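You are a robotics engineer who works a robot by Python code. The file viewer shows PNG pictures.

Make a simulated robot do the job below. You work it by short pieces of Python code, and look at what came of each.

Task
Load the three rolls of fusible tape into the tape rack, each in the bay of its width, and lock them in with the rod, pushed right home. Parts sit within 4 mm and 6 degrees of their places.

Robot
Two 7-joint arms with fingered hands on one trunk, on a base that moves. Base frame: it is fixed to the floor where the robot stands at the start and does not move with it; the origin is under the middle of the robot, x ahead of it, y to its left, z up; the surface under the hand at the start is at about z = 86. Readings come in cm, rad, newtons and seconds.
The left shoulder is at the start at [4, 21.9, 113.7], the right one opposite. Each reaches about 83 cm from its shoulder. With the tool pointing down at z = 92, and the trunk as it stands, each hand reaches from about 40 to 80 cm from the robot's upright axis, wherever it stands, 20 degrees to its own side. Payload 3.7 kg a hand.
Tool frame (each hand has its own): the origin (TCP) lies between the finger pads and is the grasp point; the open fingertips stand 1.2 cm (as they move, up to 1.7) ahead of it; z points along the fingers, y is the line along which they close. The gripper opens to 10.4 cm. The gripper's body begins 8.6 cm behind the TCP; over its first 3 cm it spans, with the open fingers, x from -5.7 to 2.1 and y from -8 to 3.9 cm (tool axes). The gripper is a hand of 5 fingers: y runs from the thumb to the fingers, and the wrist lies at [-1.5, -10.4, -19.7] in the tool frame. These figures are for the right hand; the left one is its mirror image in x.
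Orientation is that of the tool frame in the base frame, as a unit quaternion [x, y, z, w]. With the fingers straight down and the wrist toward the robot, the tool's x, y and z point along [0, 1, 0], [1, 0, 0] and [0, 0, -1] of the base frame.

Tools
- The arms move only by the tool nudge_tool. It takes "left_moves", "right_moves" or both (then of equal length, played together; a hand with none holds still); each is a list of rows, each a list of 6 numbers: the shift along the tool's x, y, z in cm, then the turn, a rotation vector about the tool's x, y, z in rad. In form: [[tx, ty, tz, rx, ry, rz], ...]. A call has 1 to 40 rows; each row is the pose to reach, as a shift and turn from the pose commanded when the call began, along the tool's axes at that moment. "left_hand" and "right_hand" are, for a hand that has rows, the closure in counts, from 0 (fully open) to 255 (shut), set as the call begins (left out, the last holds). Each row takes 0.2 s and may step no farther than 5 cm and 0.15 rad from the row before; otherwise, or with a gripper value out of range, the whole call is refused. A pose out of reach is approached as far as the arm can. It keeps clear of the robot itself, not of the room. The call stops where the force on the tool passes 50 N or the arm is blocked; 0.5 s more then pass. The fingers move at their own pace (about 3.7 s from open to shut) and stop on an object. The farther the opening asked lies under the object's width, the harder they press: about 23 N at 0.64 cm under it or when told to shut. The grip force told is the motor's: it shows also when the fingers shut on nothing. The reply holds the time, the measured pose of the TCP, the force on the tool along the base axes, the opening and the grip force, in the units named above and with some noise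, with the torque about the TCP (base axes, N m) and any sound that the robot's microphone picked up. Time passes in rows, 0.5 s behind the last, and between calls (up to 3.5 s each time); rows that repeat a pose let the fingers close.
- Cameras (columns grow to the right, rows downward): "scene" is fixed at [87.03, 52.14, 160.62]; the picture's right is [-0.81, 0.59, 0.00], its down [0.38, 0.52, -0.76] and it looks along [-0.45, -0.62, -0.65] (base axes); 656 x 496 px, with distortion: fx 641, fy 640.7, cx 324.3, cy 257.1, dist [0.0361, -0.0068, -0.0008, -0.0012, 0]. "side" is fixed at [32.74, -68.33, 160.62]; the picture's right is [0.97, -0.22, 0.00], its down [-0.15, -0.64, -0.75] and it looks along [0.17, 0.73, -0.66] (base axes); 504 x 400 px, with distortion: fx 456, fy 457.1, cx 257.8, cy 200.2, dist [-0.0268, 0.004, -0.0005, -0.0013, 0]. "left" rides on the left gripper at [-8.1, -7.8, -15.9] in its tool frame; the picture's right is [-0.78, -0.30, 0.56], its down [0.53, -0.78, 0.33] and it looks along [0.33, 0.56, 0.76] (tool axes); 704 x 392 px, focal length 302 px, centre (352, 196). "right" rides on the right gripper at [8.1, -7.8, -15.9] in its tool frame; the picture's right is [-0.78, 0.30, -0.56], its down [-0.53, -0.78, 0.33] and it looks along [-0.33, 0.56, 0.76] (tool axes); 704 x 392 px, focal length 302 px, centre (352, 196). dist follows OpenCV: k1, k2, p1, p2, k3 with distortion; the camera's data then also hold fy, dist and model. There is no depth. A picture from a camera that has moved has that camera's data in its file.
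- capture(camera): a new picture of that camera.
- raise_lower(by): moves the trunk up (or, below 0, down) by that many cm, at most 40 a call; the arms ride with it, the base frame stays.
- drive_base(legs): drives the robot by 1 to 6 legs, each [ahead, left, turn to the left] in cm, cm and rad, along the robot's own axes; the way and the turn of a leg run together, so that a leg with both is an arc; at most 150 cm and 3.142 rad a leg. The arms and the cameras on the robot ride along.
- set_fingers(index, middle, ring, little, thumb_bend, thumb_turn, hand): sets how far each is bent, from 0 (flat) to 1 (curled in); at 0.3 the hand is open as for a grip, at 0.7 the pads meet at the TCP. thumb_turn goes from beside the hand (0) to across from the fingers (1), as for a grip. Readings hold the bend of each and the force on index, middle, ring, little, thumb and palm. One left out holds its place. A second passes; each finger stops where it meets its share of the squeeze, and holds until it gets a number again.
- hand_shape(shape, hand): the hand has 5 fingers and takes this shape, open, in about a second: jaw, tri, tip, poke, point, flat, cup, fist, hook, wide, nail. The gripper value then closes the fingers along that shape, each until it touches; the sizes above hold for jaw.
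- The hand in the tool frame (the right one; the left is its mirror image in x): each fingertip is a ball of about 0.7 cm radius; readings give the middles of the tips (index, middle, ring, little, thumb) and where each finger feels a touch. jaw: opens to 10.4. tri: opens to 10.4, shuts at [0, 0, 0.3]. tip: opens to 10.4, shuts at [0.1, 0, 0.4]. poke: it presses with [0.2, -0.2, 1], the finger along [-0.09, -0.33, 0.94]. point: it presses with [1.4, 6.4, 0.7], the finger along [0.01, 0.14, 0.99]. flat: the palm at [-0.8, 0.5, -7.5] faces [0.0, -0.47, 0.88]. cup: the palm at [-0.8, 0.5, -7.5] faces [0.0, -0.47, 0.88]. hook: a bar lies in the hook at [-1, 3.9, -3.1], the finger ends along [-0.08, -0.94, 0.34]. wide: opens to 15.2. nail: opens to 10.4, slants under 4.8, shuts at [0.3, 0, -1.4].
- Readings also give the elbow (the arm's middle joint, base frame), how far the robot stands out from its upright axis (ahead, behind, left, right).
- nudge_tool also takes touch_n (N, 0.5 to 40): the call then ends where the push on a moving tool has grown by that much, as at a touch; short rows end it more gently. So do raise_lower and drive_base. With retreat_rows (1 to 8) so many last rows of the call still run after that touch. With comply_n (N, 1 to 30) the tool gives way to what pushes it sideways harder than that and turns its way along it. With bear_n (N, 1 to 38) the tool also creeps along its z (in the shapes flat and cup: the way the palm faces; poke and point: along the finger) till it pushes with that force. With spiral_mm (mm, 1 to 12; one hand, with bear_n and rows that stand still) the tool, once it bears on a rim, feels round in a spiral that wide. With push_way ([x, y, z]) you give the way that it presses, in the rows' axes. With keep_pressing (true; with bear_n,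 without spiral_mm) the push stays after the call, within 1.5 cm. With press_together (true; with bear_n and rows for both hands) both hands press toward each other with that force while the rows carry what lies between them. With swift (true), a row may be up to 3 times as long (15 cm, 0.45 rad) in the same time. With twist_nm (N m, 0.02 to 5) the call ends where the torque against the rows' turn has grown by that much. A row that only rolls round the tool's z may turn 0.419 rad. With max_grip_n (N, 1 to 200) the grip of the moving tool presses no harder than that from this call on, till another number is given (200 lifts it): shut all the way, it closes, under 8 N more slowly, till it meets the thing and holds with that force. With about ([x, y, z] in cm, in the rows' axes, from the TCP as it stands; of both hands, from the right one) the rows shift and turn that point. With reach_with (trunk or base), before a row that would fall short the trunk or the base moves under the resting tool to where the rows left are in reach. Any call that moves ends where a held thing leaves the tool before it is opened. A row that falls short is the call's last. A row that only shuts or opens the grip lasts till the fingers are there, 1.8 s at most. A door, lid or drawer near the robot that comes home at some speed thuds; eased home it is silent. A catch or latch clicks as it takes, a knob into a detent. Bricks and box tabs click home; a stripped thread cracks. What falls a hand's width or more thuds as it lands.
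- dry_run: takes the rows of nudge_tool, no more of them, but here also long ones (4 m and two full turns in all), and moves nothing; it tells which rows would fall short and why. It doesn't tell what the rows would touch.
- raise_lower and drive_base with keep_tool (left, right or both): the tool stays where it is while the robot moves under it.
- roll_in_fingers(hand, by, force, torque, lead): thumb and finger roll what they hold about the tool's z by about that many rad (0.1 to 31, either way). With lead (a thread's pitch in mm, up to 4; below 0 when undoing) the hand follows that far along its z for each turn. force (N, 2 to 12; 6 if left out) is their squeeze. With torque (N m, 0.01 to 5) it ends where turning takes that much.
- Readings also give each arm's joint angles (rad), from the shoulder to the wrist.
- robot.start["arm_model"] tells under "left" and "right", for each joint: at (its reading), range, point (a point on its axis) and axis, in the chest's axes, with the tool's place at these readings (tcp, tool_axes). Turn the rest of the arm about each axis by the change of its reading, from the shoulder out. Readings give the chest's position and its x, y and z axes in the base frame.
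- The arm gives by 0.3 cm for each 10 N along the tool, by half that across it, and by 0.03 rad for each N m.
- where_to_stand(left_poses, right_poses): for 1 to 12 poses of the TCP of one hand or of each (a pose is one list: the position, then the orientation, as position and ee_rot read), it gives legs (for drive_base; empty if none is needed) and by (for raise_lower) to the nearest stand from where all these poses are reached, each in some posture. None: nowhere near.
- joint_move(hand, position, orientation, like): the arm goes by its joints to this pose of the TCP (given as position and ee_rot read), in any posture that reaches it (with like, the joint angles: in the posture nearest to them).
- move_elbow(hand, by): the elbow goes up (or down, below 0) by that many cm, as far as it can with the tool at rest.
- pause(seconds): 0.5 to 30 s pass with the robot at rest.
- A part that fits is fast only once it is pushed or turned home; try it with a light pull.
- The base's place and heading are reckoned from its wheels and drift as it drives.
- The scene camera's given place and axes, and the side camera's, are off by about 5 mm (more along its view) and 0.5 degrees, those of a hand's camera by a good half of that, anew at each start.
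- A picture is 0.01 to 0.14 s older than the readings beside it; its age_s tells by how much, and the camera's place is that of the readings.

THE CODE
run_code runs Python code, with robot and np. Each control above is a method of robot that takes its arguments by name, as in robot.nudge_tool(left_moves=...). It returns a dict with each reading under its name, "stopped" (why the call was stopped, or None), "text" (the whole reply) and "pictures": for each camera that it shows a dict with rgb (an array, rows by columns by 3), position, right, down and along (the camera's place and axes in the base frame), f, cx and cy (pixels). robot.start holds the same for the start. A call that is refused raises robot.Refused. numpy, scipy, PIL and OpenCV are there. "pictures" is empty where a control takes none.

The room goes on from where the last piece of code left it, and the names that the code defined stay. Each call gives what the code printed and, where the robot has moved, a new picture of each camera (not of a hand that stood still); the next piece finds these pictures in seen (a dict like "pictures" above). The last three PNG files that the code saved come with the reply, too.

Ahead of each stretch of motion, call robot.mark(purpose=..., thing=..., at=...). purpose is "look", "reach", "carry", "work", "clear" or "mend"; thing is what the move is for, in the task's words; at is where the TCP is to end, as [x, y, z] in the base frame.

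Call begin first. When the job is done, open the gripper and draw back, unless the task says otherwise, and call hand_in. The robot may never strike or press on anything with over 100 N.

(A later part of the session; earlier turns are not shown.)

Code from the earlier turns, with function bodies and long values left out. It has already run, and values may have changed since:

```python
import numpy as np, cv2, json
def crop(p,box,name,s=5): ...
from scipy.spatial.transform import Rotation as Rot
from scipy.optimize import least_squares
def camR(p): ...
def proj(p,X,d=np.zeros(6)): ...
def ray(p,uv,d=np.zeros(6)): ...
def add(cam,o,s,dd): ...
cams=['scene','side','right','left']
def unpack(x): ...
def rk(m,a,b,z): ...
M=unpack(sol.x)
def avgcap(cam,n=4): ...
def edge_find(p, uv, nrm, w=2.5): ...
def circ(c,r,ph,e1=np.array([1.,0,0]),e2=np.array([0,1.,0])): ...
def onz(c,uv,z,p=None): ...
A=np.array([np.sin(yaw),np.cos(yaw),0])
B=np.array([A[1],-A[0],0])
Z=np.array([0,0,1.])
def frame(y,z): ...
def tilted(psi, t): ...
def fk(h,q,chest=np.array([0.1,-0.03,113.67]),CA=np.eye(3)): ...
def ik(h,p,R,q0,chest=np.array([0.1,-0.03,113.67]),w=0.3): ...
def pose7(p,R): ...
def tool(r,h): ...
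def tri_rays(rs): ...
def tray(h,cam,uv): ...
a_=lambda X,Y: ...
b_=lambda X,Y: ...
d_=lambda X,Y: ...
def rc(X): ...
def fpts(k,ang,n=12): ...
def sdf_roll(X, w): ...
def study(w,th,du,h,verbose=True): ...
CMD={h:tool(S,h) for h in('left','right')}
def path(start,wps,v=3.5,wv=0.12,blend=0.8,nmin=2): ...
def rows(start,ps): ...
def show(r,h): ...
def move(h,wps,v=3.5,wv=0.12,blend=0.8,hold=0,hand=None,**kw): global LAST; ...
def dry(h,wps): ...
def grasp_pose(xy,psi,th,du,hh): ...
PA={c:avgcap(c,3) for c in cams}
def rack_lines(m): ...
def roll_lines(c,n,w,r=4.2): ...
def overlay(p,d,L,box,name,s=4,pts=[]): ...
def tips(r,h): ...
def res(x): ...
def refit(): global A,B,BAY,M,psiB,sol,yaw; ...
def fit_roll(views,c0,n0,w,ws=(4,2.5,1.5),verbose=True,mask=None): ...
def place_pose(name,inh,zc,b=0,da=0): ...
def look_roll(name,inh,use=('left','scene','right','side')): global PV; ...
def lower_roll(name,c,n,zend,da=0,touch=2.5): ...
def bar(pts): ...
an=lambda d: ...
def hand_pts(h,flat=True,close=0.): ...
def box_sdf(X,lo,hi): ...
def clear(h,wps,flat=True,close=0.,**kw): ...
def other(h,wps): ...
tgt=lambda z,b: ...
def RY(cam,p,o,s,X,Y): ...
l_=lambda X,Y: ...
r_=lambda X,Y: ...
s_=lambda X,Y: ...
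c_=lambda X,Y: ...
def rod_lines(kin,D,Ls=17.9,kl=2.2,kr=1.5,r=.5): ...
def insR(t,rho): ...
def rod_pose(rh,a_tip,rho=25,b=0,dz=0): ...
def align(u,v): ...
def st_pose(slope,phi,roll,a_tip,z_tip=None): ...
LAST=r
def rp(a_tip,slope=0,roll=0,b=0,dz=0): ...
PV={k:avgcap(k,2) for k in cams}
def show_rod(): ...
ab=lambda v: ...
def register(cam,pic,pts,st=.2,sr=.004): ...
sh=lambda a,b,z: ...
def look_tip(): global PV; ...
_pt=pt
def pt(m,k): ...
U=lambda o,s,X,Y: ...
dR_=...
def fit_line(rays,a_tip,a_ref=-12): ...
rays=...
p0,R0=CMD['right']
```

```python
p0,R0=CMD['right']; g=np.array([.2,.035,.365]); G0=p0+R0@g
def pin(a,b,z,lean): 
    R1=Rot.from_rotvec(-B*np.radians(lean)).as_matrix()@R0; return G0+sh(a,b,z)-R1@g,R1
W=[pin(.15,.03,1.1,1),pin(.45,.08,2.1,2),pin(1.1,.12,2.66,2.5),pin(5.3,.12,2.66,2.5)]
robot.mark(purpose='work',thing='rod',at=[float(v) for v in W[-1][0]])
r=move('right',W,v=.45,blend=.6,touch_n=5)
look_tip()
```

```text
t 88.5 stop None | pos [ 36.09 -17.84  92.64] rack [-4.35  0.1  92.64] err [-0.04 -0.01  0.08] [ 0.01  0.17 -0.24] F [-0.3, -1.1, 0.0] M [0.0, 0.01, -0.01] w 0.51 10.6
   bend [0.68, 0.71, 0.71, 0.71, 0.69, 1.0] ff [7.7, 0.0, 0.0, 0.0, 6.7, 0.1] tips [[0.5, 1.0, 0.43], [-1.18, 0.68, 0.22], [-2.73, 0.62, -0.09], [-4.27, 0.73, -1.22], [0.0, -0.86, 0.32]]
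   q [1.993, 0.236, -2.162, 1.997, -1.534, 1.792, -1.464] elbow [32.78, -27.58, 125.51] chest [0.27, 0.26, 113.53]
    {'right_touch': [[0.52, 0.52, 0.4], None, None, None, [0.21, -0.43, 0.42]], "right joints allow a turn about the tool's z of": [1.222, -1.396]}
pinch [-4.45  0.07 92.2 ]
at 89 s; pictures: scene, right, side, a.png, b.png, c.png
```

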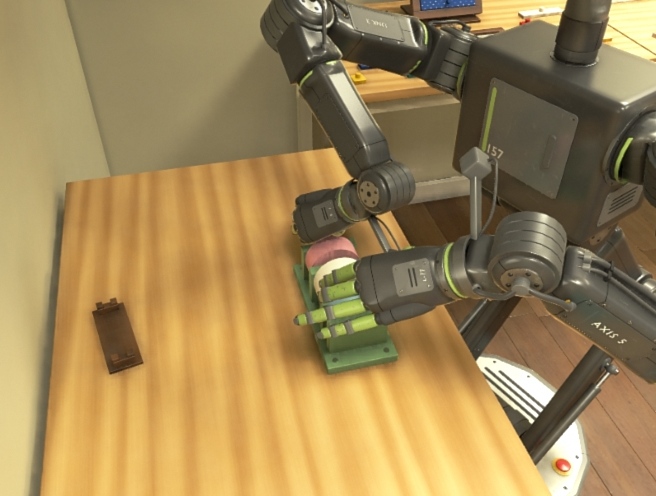

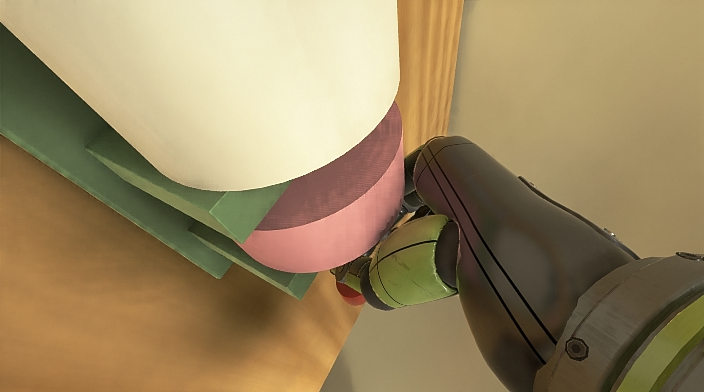

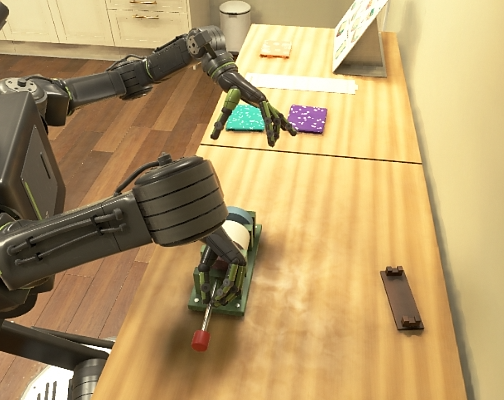

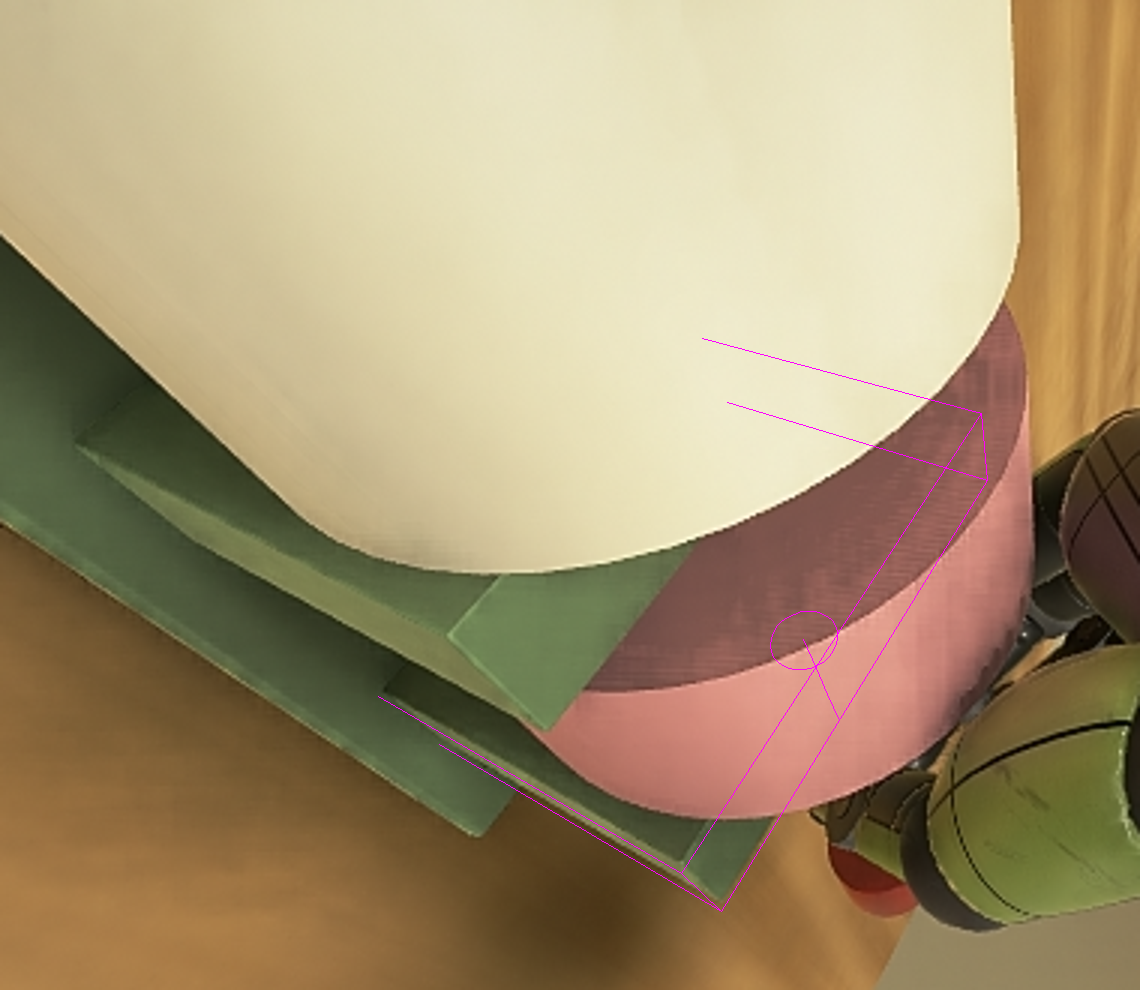

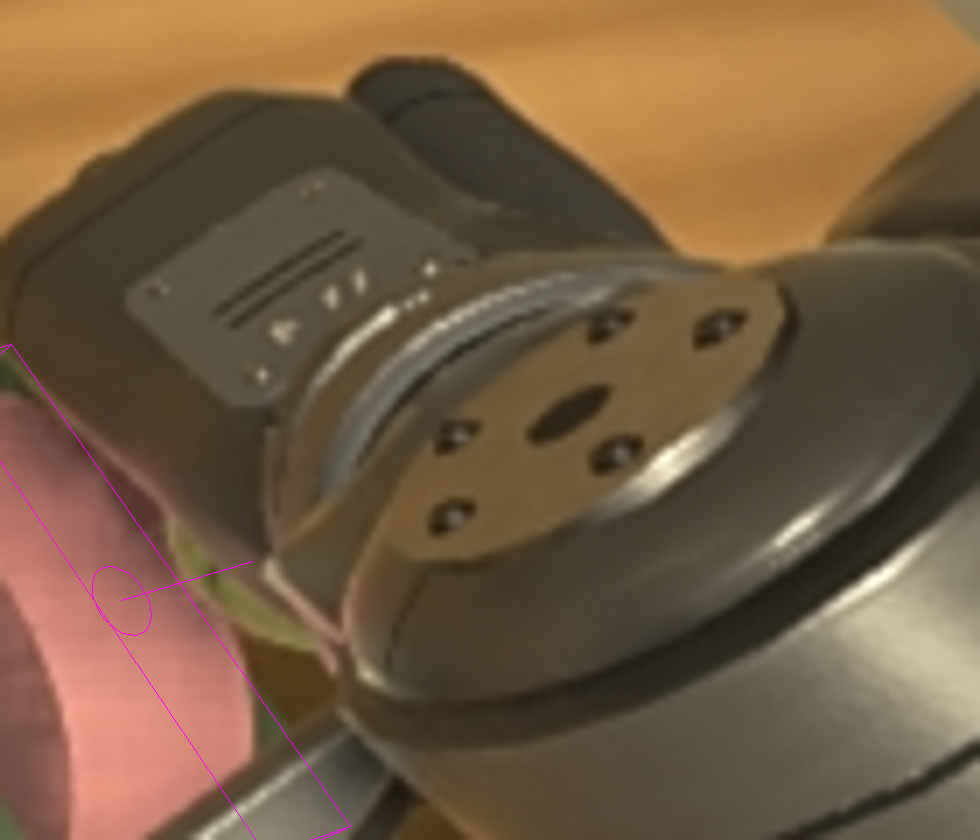

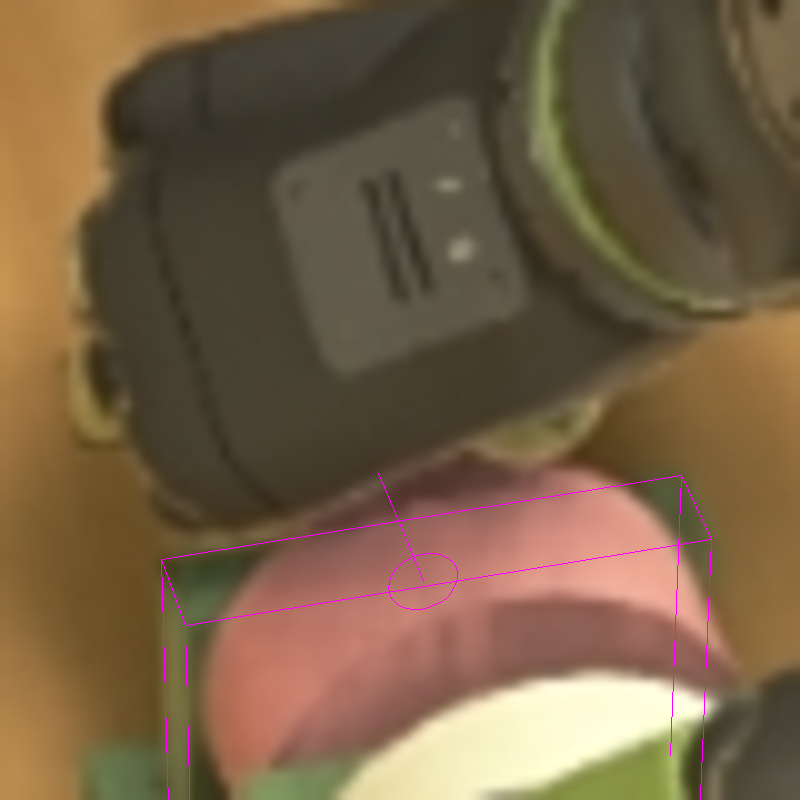

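```python
p0,R0=CMD['right']; gk=np.array([.3,0,.38])
kR=insR(12,22)
def kp(a,b=0,dz=0): return rk(M,a,b,M['zh']+dz)-kR@gk,kR
W=[(p0-1.2*A,R0),kp(-12.5,.15,-.5)]
d=robot.dry_run(right_moves=rows(CMD['right'],W+[kp(-.8,.1,-.1)]))['text']; print(d)
if d.startswith('every'):
    robot.mark(purpose='reach',thing="rod's knob",at=[float(v) for v in W[-1][0]])
    ps=[CMD['right']]*4+path(CMD['right'],W,v=1.2,wv=.11)
    r=robot.nudge_tool(right_moves=rows(CMD['right'],ps),right_hand=145); LAST=r
    CMD['right']=tool(r,'right') if r['stopped'] else ps[-1]; show(r,'right')
    def look_knob(a_in,dz=0,sl=0):
        global PV
        PV={k:avgcap(k,3) for k in cams}
        p,R=tool(LAST,'right'); ft=np.array(LAST['right_fingertips']); print('pinch',rc(p+R@(ft[0]+ft[4])/2)[0],[rc(t[0])[0] for t in tips(LAST,'right')])
        Dn=A*np.cos(sl)+Z*np.sin(sl)
        L=rack_lines(M)[:5]+rod_lines(rk(M,a_in,0,M['zh']+dz),Dn,kr=1.3)[:6]
        overlay(PV['right'],M['d']['right'],L,(100,40,480,370),'a.png',3,tips(LAST,'right'))
        overlay(PV['side'],M['d']['side'],L,(165,260,265,370),'b.png',8,tips(LAST,'right'))
        overlay(PV['scene'],M['d']['scene'],L,(275,175,365,265),'c.png',9,tips(LAST,'right'))
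    look_knob(-11.15,-.45,.03)
```

```text
every row is in reach
right fingertips at the last pose, as now bent (base frame): [[38.2, -14.6, 91.9], [37.3, -16.1, 91.9], [36.6, -17.5, 91.9], [36.3, -19.3, 92.5], [36.4, -14.5, 92.6]]
t 94.2 stop None | pos [ 32.94 -25.76  92.08] rack [-12.88   0.12  92.08] err [-0.14  0.05  0.02] [-0.2  -0.05  0.  ] F [-0.2, -0.1, 0.5] M [0.01, 0.03, 0.01] w 4.54 0.0
   bend [0.53, 0.53, 0.53, 0.53, 0.52, 1.0] ff [0.0, 0.1, 0.1, 0.0, 0.0, 0.0] tips [[0.56, 2.89, 0.37], [-1.12, 3.05, 0.39], [-2.65, 2.92, 0.05], [-4.24, 3.16, -1.15], [-0.03, -3.15, 0.35]]
   q [2.131, 1.408, -2.162, 2.416, -1.784, 1.267, -1.63] elbow [10.33, -52.99, 116.16] chest [0.11, -0.13, 113.56]
    {"right joints allow a turn about the tool's z of": [5.061, -0.873]}
pinch [-12.54  -0.11  91.85] [array([-12.26,   2.71,  90.77]), array([-13.9 ,   2.72,  90.38]), array([-15.46,   2.6 ,  90.44]), array([-17.27,   3.14,  91.14]), array([-12.83,  -2.93,  92.93])]
at 94 s; pictures: scene, right, side, a.png, b.png, c.png
```

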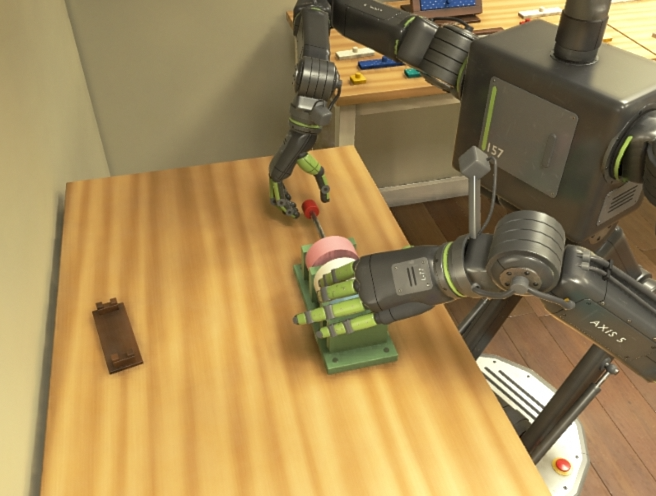

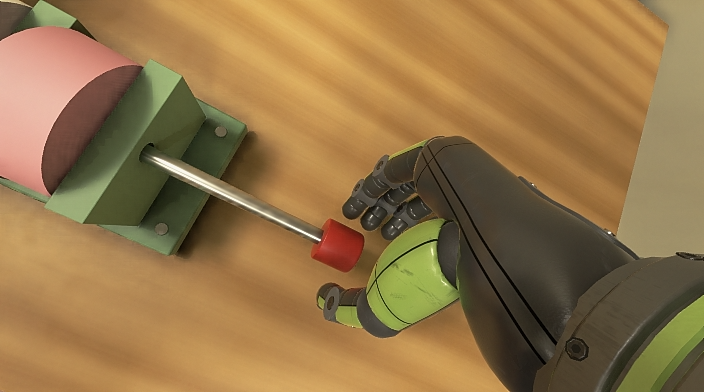

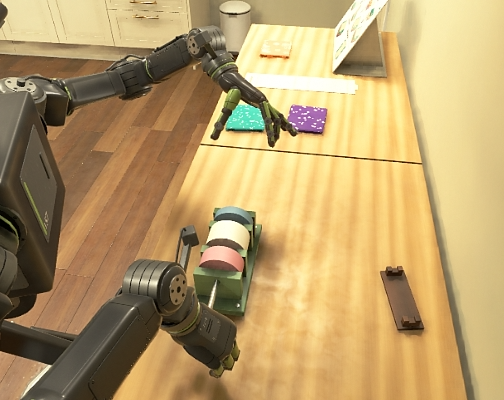

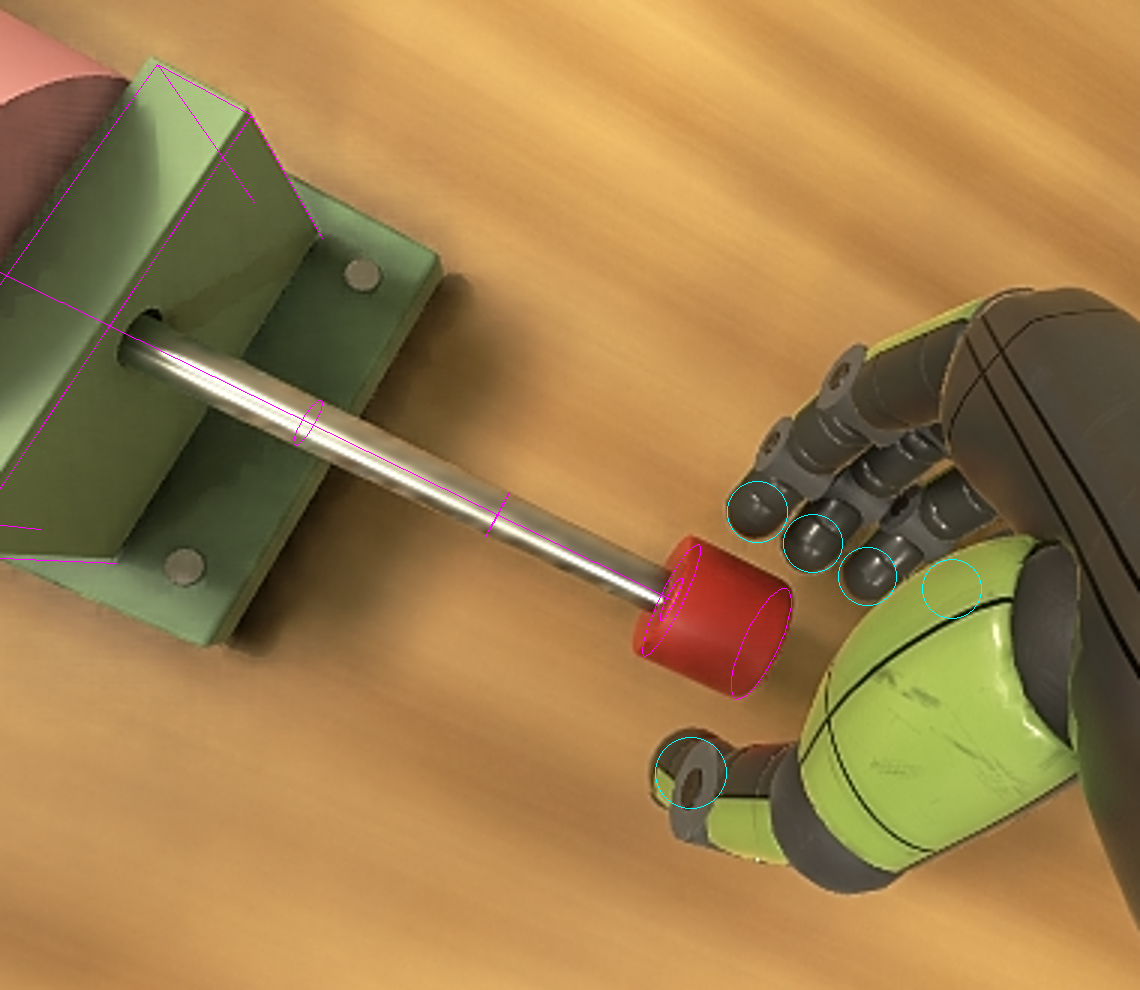

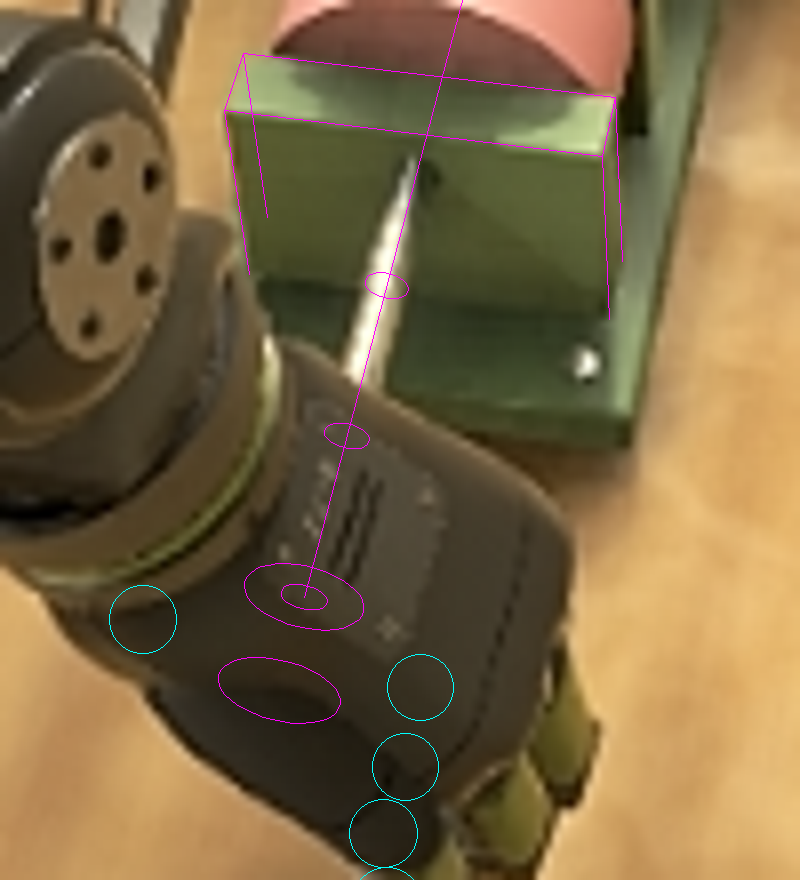

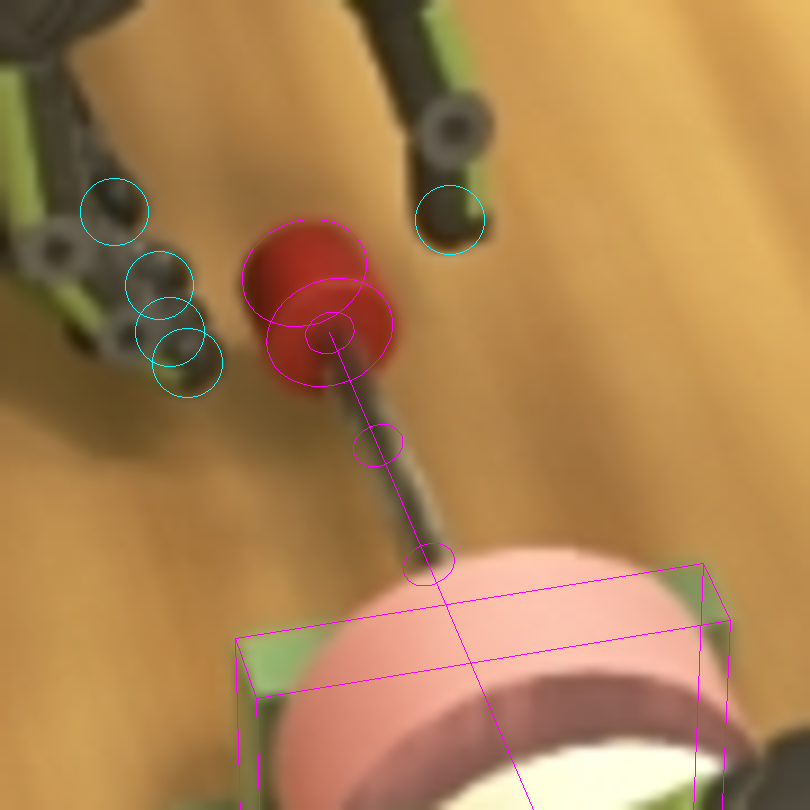

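```python
robot.mark(purpose='work',thing='rod',at=[float(v) for v in kp(-1.55,.1,-.05)[0]])
r=robot.nudge_tool(right_moves=[[0]*6],right_hand=255,max_grip_n=14); LAST=r; show(r,'right')
if r['right_finger forces'][4]>4 and r['right_gripper_width']>1.8:
    r=move('right',[kp(-10.5,.12,-.2),kp(-1.25,.1,-.08)],v=.5,blend=.6,touch_n=8)
    print(r['text'][:200])
    p,R=tool(LAST,'right'); look_knob(rc(p+R@gk)[0][0]+1.58,-.1,0)
```

```text
t 96.1 stop None | pos [ 32.95 -25.87  92.11] rack [-12.98   0.17  92.11] err [-0.13 -0.06  0.05] [ 0.02  0.25 -0.08] F [-0.6, -1.5, 0.6] M [-0.01, -0.02, -0.05] w 2.11 12.4
   bend [0.6, 0.64, 0.66, 0.65, 0.62, 1.0] ff [6.0, 1.9, 0.0, 0.1, 7.6, 0.1] tips [[0.57, 2.09, 0.42], [-1.16, 1.49, 0.27], [-2.72, 1.26, -0.01], [-4.27, 1.49, -1.23], [0.11, -1.66, 0.33]]
   q [2.131, 1.41, -2.161, 2.409, -1.772, 1.267, -1.641] elbow [10.15, -53.01, 116.44] chest [0.1, -0.16, 113.56]
    {'left_mean force': [0.11, 0.01, -0.03], 'right_mean force': [0.01, 0.04, 0.23], 'right_touch': [[0.69, 1.51, 0.51], [-0.59, 1.26, 0.32], None, None, [0.14, -1.15, 0.24]], "right joints allow a turn about the tool's z of": [5.061, -0.873]}
t 101.4 stop None | pos [ 36.85 -15.66  92.59] rack [-2.05  0.   92.59] err [-0.36 -0.32  0.11] [-0.41  0.45 -0.31] F [-2.2, -6.7, 2.3] M [-0.09, 0.0, -0.16] w 1.93 14.0
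   bend [0.6, 0.65, 0.67, 0.67, 0.63, 1.0] ff [10.3, 7.0, 0.0, 0.1, 12.3, 0.0] tips [[0.65, 1.97, 0.41], [-1.16, 1.41, 0.39], [-2.71, 1.2, -0.05], [-4.31, 1.4, -1.2], [-0.02, -1.61, 0.26]]
   q [2.007, 0.934, -2.042, 2.302, -1.754, 1.201, -1.267] elbow [22.77, -46.15, 121.2] chest [0.16, -0.17, 113.63]
    {'right_touch': [[0.64, 1.52, 0.52], [-0.67, 1.19, 0.7], None, None, [-0.03, -1.13, 0.28]], "right joints allow a turn about the tool's z of": [4.887, -1.047]}
t: 101.4
left_position: [48.02, 8.98, 107.57]
left_ee_rot: [0.773, 0.524, -0.296, 0.202]
left_wrist_force: [-0.2, 0.3, -0.1]
left_moment: [0.0, 0.01, -0.03]
left_gripper_width: 10.1
left_finger_force:
pinch [-1.67  0.07 92.28] [array([-1.35,  1.73, 91.59]), array([-3.12,  1.06, 91.49]), array([-4.72,  0.9 , 91.68]), array([-6.52,  1.38, 92.36]), array([-2.  , -1.59, 92.96])]
at 101 s; pictures: scene, right, side, a.png, b.png, c.png
```

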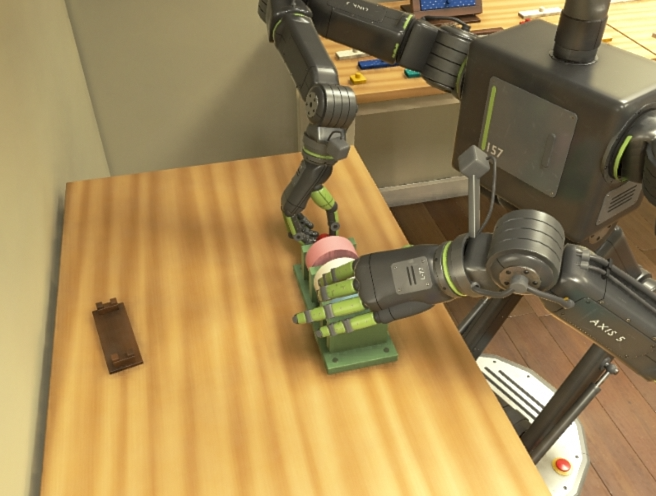

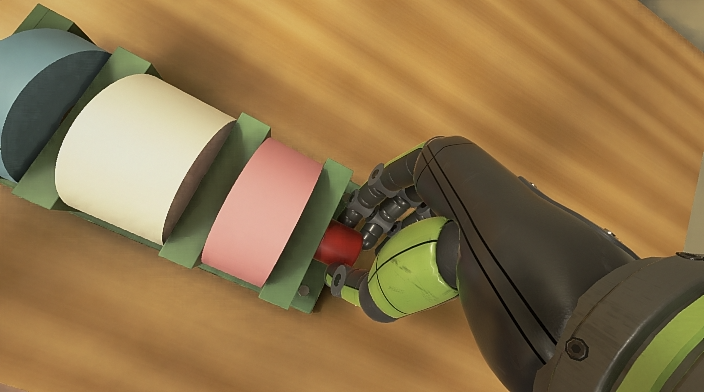

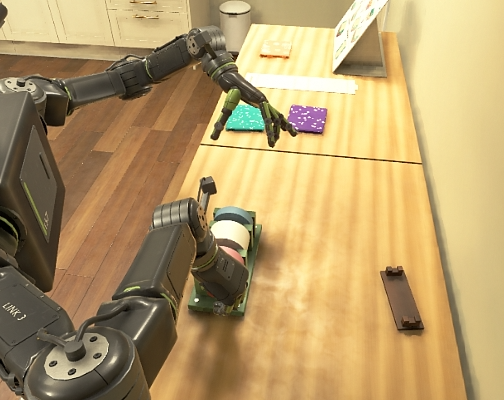

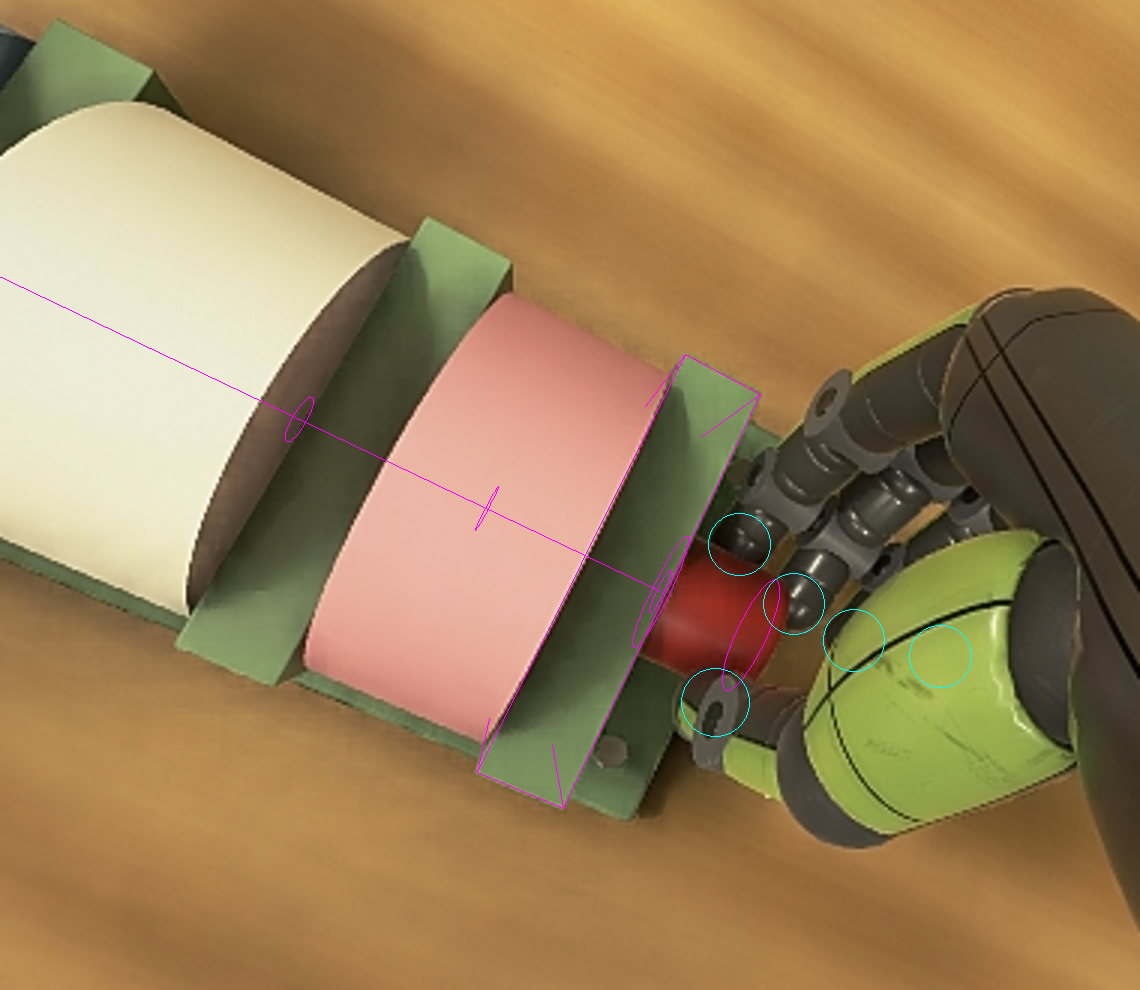

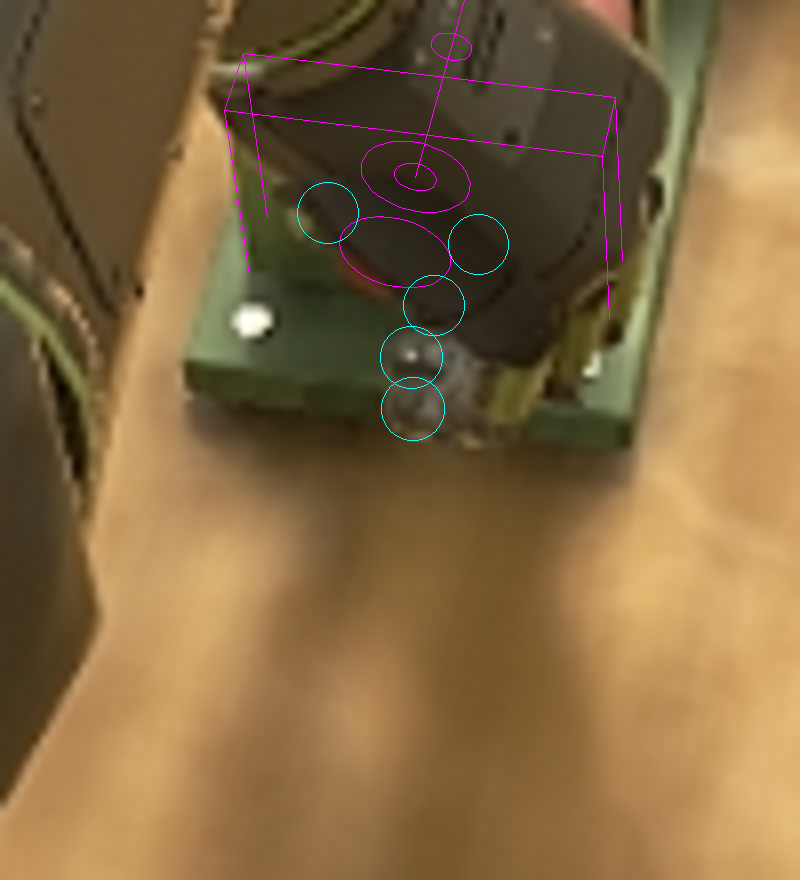

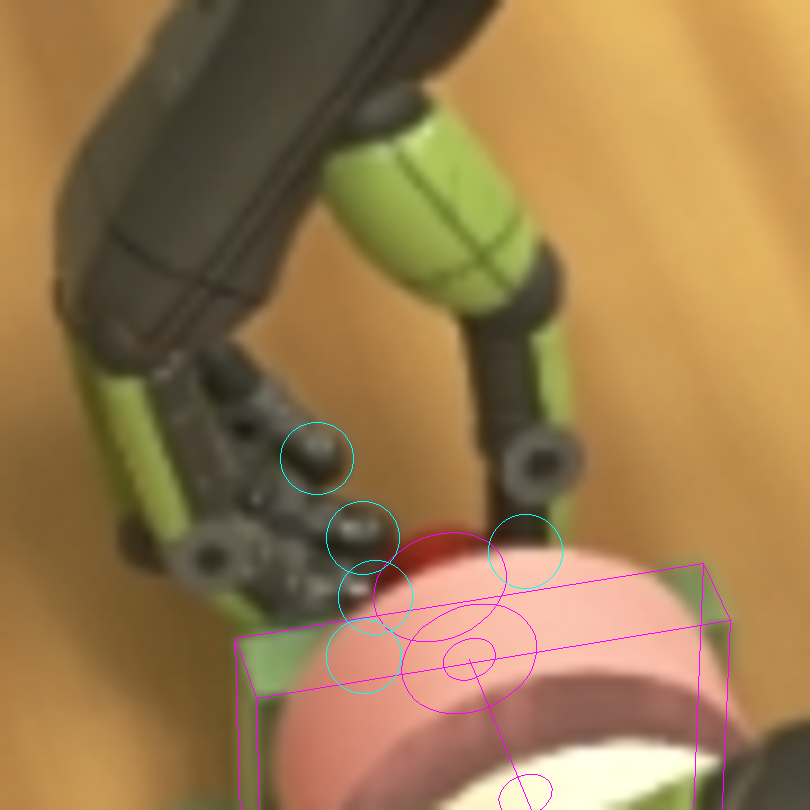

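```python
PH1=dict(PV)
r=move('right',[kp(-.75,.1,-.03)],v=.2,hold=3,touch_n=10)
print([l for l in r['text'].split('\n') if 'sound' in l or 'heard' in l or 'click' in l])
look_knob(-0.0,-.05,0)
crop(PH1['right'],(250,150,400,320),'b.png',6); crop(PV['right'],(250,150,400,320),'c.png',6)
```

```text
t 103.4 stop stopped in row 7 (right hand): the force on the tool changed by as much as was asked; the commanded pose now lies on the row's line, as far along as the tool got | pos [ 36.99 -15.53  92.73] rack [-1.88  0.08 92.73] err [0. 0. 0.] [0. 0. 0.] F [-2.0, -6.5, 2.0] M [-0.09, 0.06, -0.14] w 1.9 14.5
   bend [0.61, 0.64, 0.67, 0.67, 0.63, 1.0] ff [9.7, 8.6, 0.0, 0.0, 12.3, 0.1] tips [[0.54, 1.92, 0.4], [-1.1, 1.49, 0.42], [-2.71, 1.2, -0.05], [-4.31, 1.4, -1.2], [-0.05, -1.74, 0.34]]
   q [2.005, 0.922, -2.039, 2.293, -1.742, 1.213, -1.26] elbow [23.05, -46.1, 121.58] chest [0.18, -0.14, 113.63]
    {'left_mean force': [-0.53, 0.17, 0.32], 'right_mean force': [-5.47, -14.7, 4.37], 'right_touch': [[0.51, 1.5, 0.46], [-0.68, 1.36, 0.48], None, None, [-0.12, -1.22, 0.32]], "right joints allow a turn about the tool's z of": [4.887, -1.047], 'stopped in row 7 (right hand)': "the force on the tool changed by as much as was asked; the commanded pose now lies on the row's line, as far along as the tool got"}
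[]
pinch [-1.57  0.05 92.4 ] [array([-1.31,  1.76, 91.72]), array([-2.9 ,  1.2 , 91.59]), array([-4.57,  0.95, 91.85]), array([-6.37,  1.42, 92.54]), array([-1.82, -1.66, 93.08])]
at 103 s; pictures: scene, side, a.png, b.png, c.png
```

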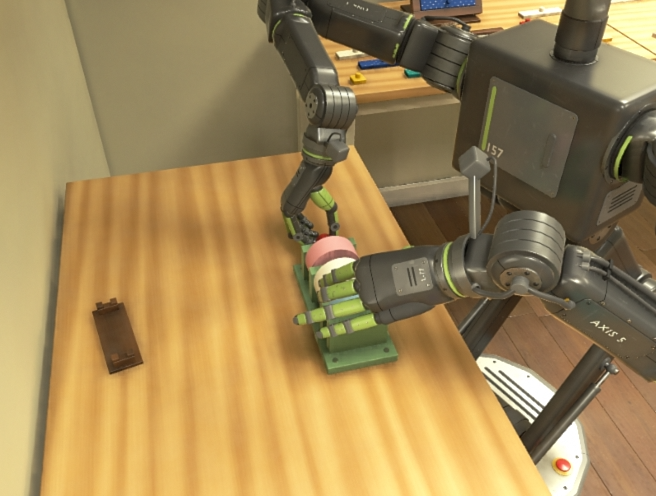

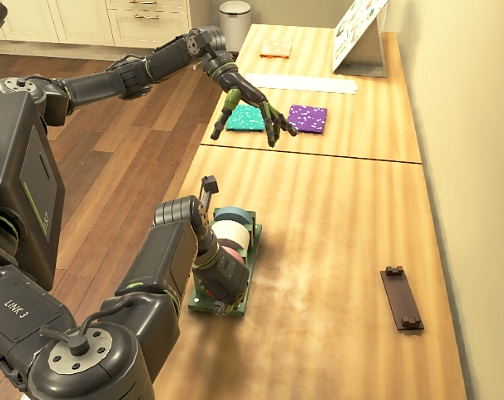

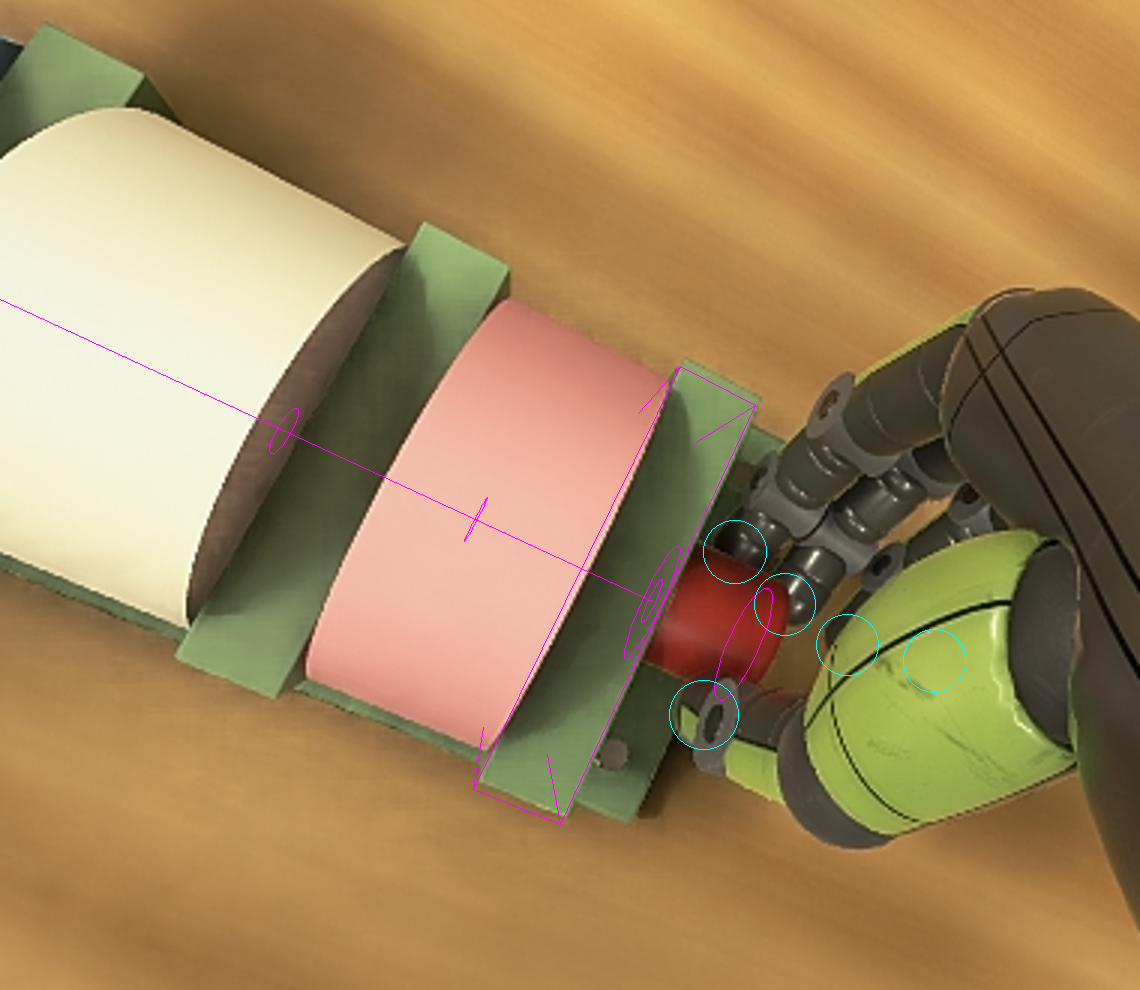

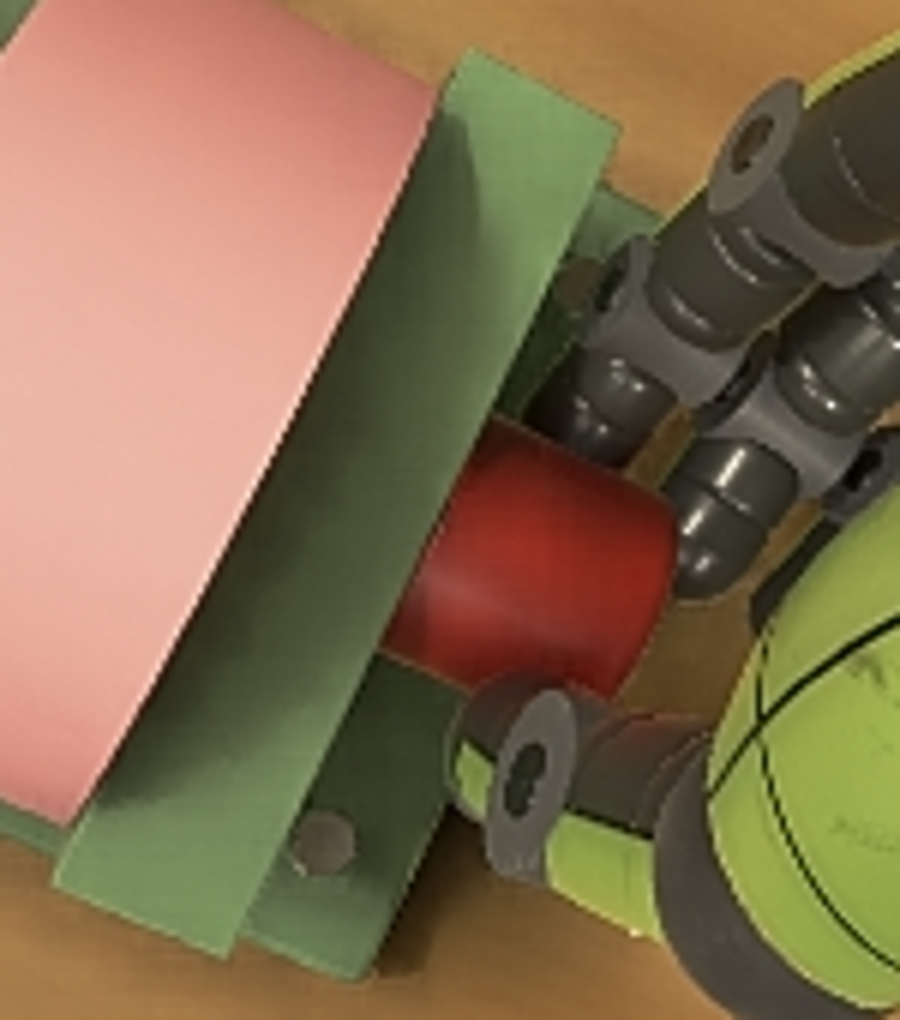

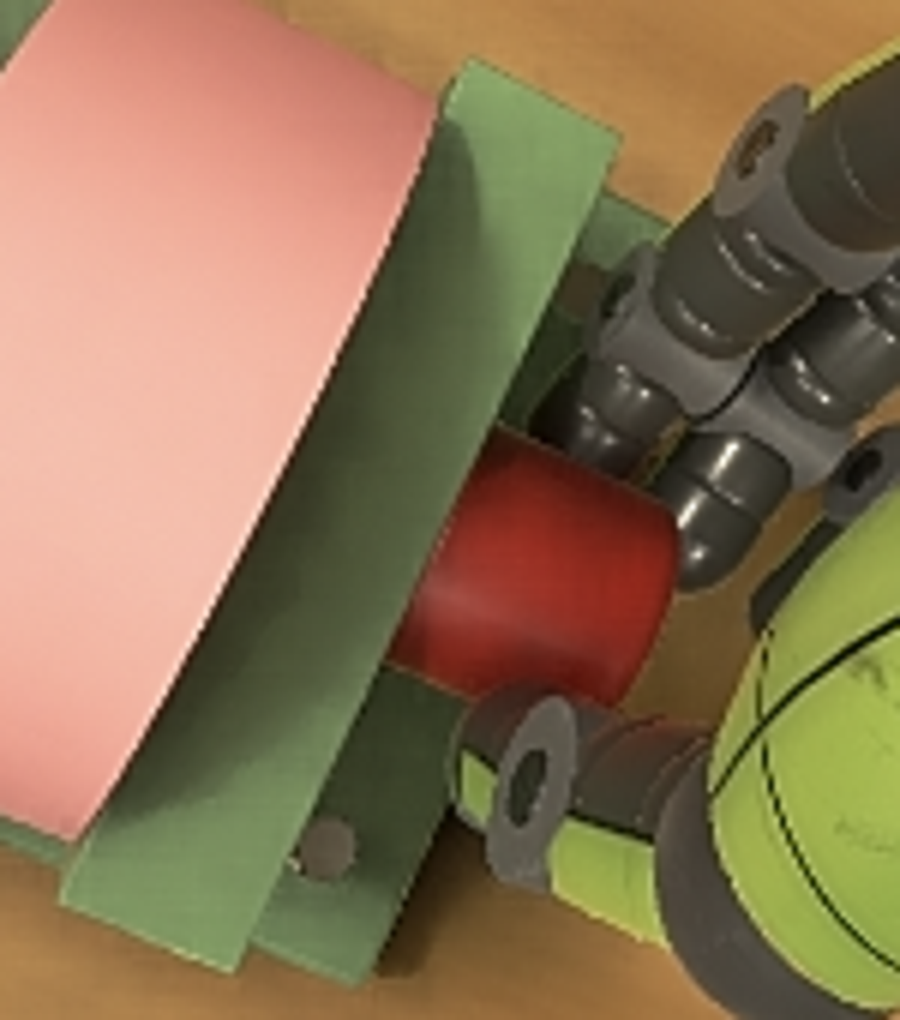

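```python
p0,R0=CMD['right']
robot.mark(purpose='clear',thing='rod',at=[float(v) for v in p0-4*A+3*Z])
ps=[CMD['right']]*4+path(CMD['right'],[(p0-4*A+3*Z,R0)],v=1.5)
r=robot.nudge_tool(right_moves=rows(CMD['right'],ps),right_hand=90); LAST=r
CMD['right']=tool(r,'right') if r['stopped'] else ps[-1]; show(r,'right')
look_knob(0,-.05,0)
u=proj(PV['right'],rk(M,0,0,M['zh']),M['d']['right'])[0].astype(int); print('camera',rc(PV['right']['position'])[0])
crop(PV['right'],(u[0]-50,u[1]-50,u[0]+50,u[1]+50),'c.png',10)
```

```text
t 108.0 stop None | pos [ 35.49 -19.21  95.67] rack [-5.85  0.06 95.67] err [-0.02  0.03 -0.06] [ 0.05 -0.49  0.43] F [0.3, -0.1, -0.1] M [-0.01, -0.01, -0.02] w 6.88 0.0
   bend [0.44, 0.44, 0.44, 0.45, 0.44, 0.99] ff [0.0, 0.0, 0.1, 0.0, 0.1, 0.0] tips [[0.63, 3.97, 0.34], [-1.07, 4.06, 0.38], [-2.82, 4.07, 0.07], [-4.34, 4.33, -1.32], [0.06, -4.21, 0.33]]
   q [2.094, 1.093, -2.012, 2.347, -1.662, 1.286, -1.401] elbow [18.59, -49.19, 120.93] chest [0.22, -0.16, 113.57]
    {"right joints allow a turn about the tool's z of": [5.061, -1.047]}
pinch [-5.44 -0.15 95.47] [array([-5.22,  3.66, 93.98]), array([-6.88,  3.59, 93.61]), array([-8.65,  3.56, 93.58]), array([-10.42,   4.18,  94.47]), array([-5.67, -3.96, 96.97])]
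camera [ -0.85  -0.55 114.38]
at 108 s; pictures: scene, right, side, a.png, b.png, c.png
```

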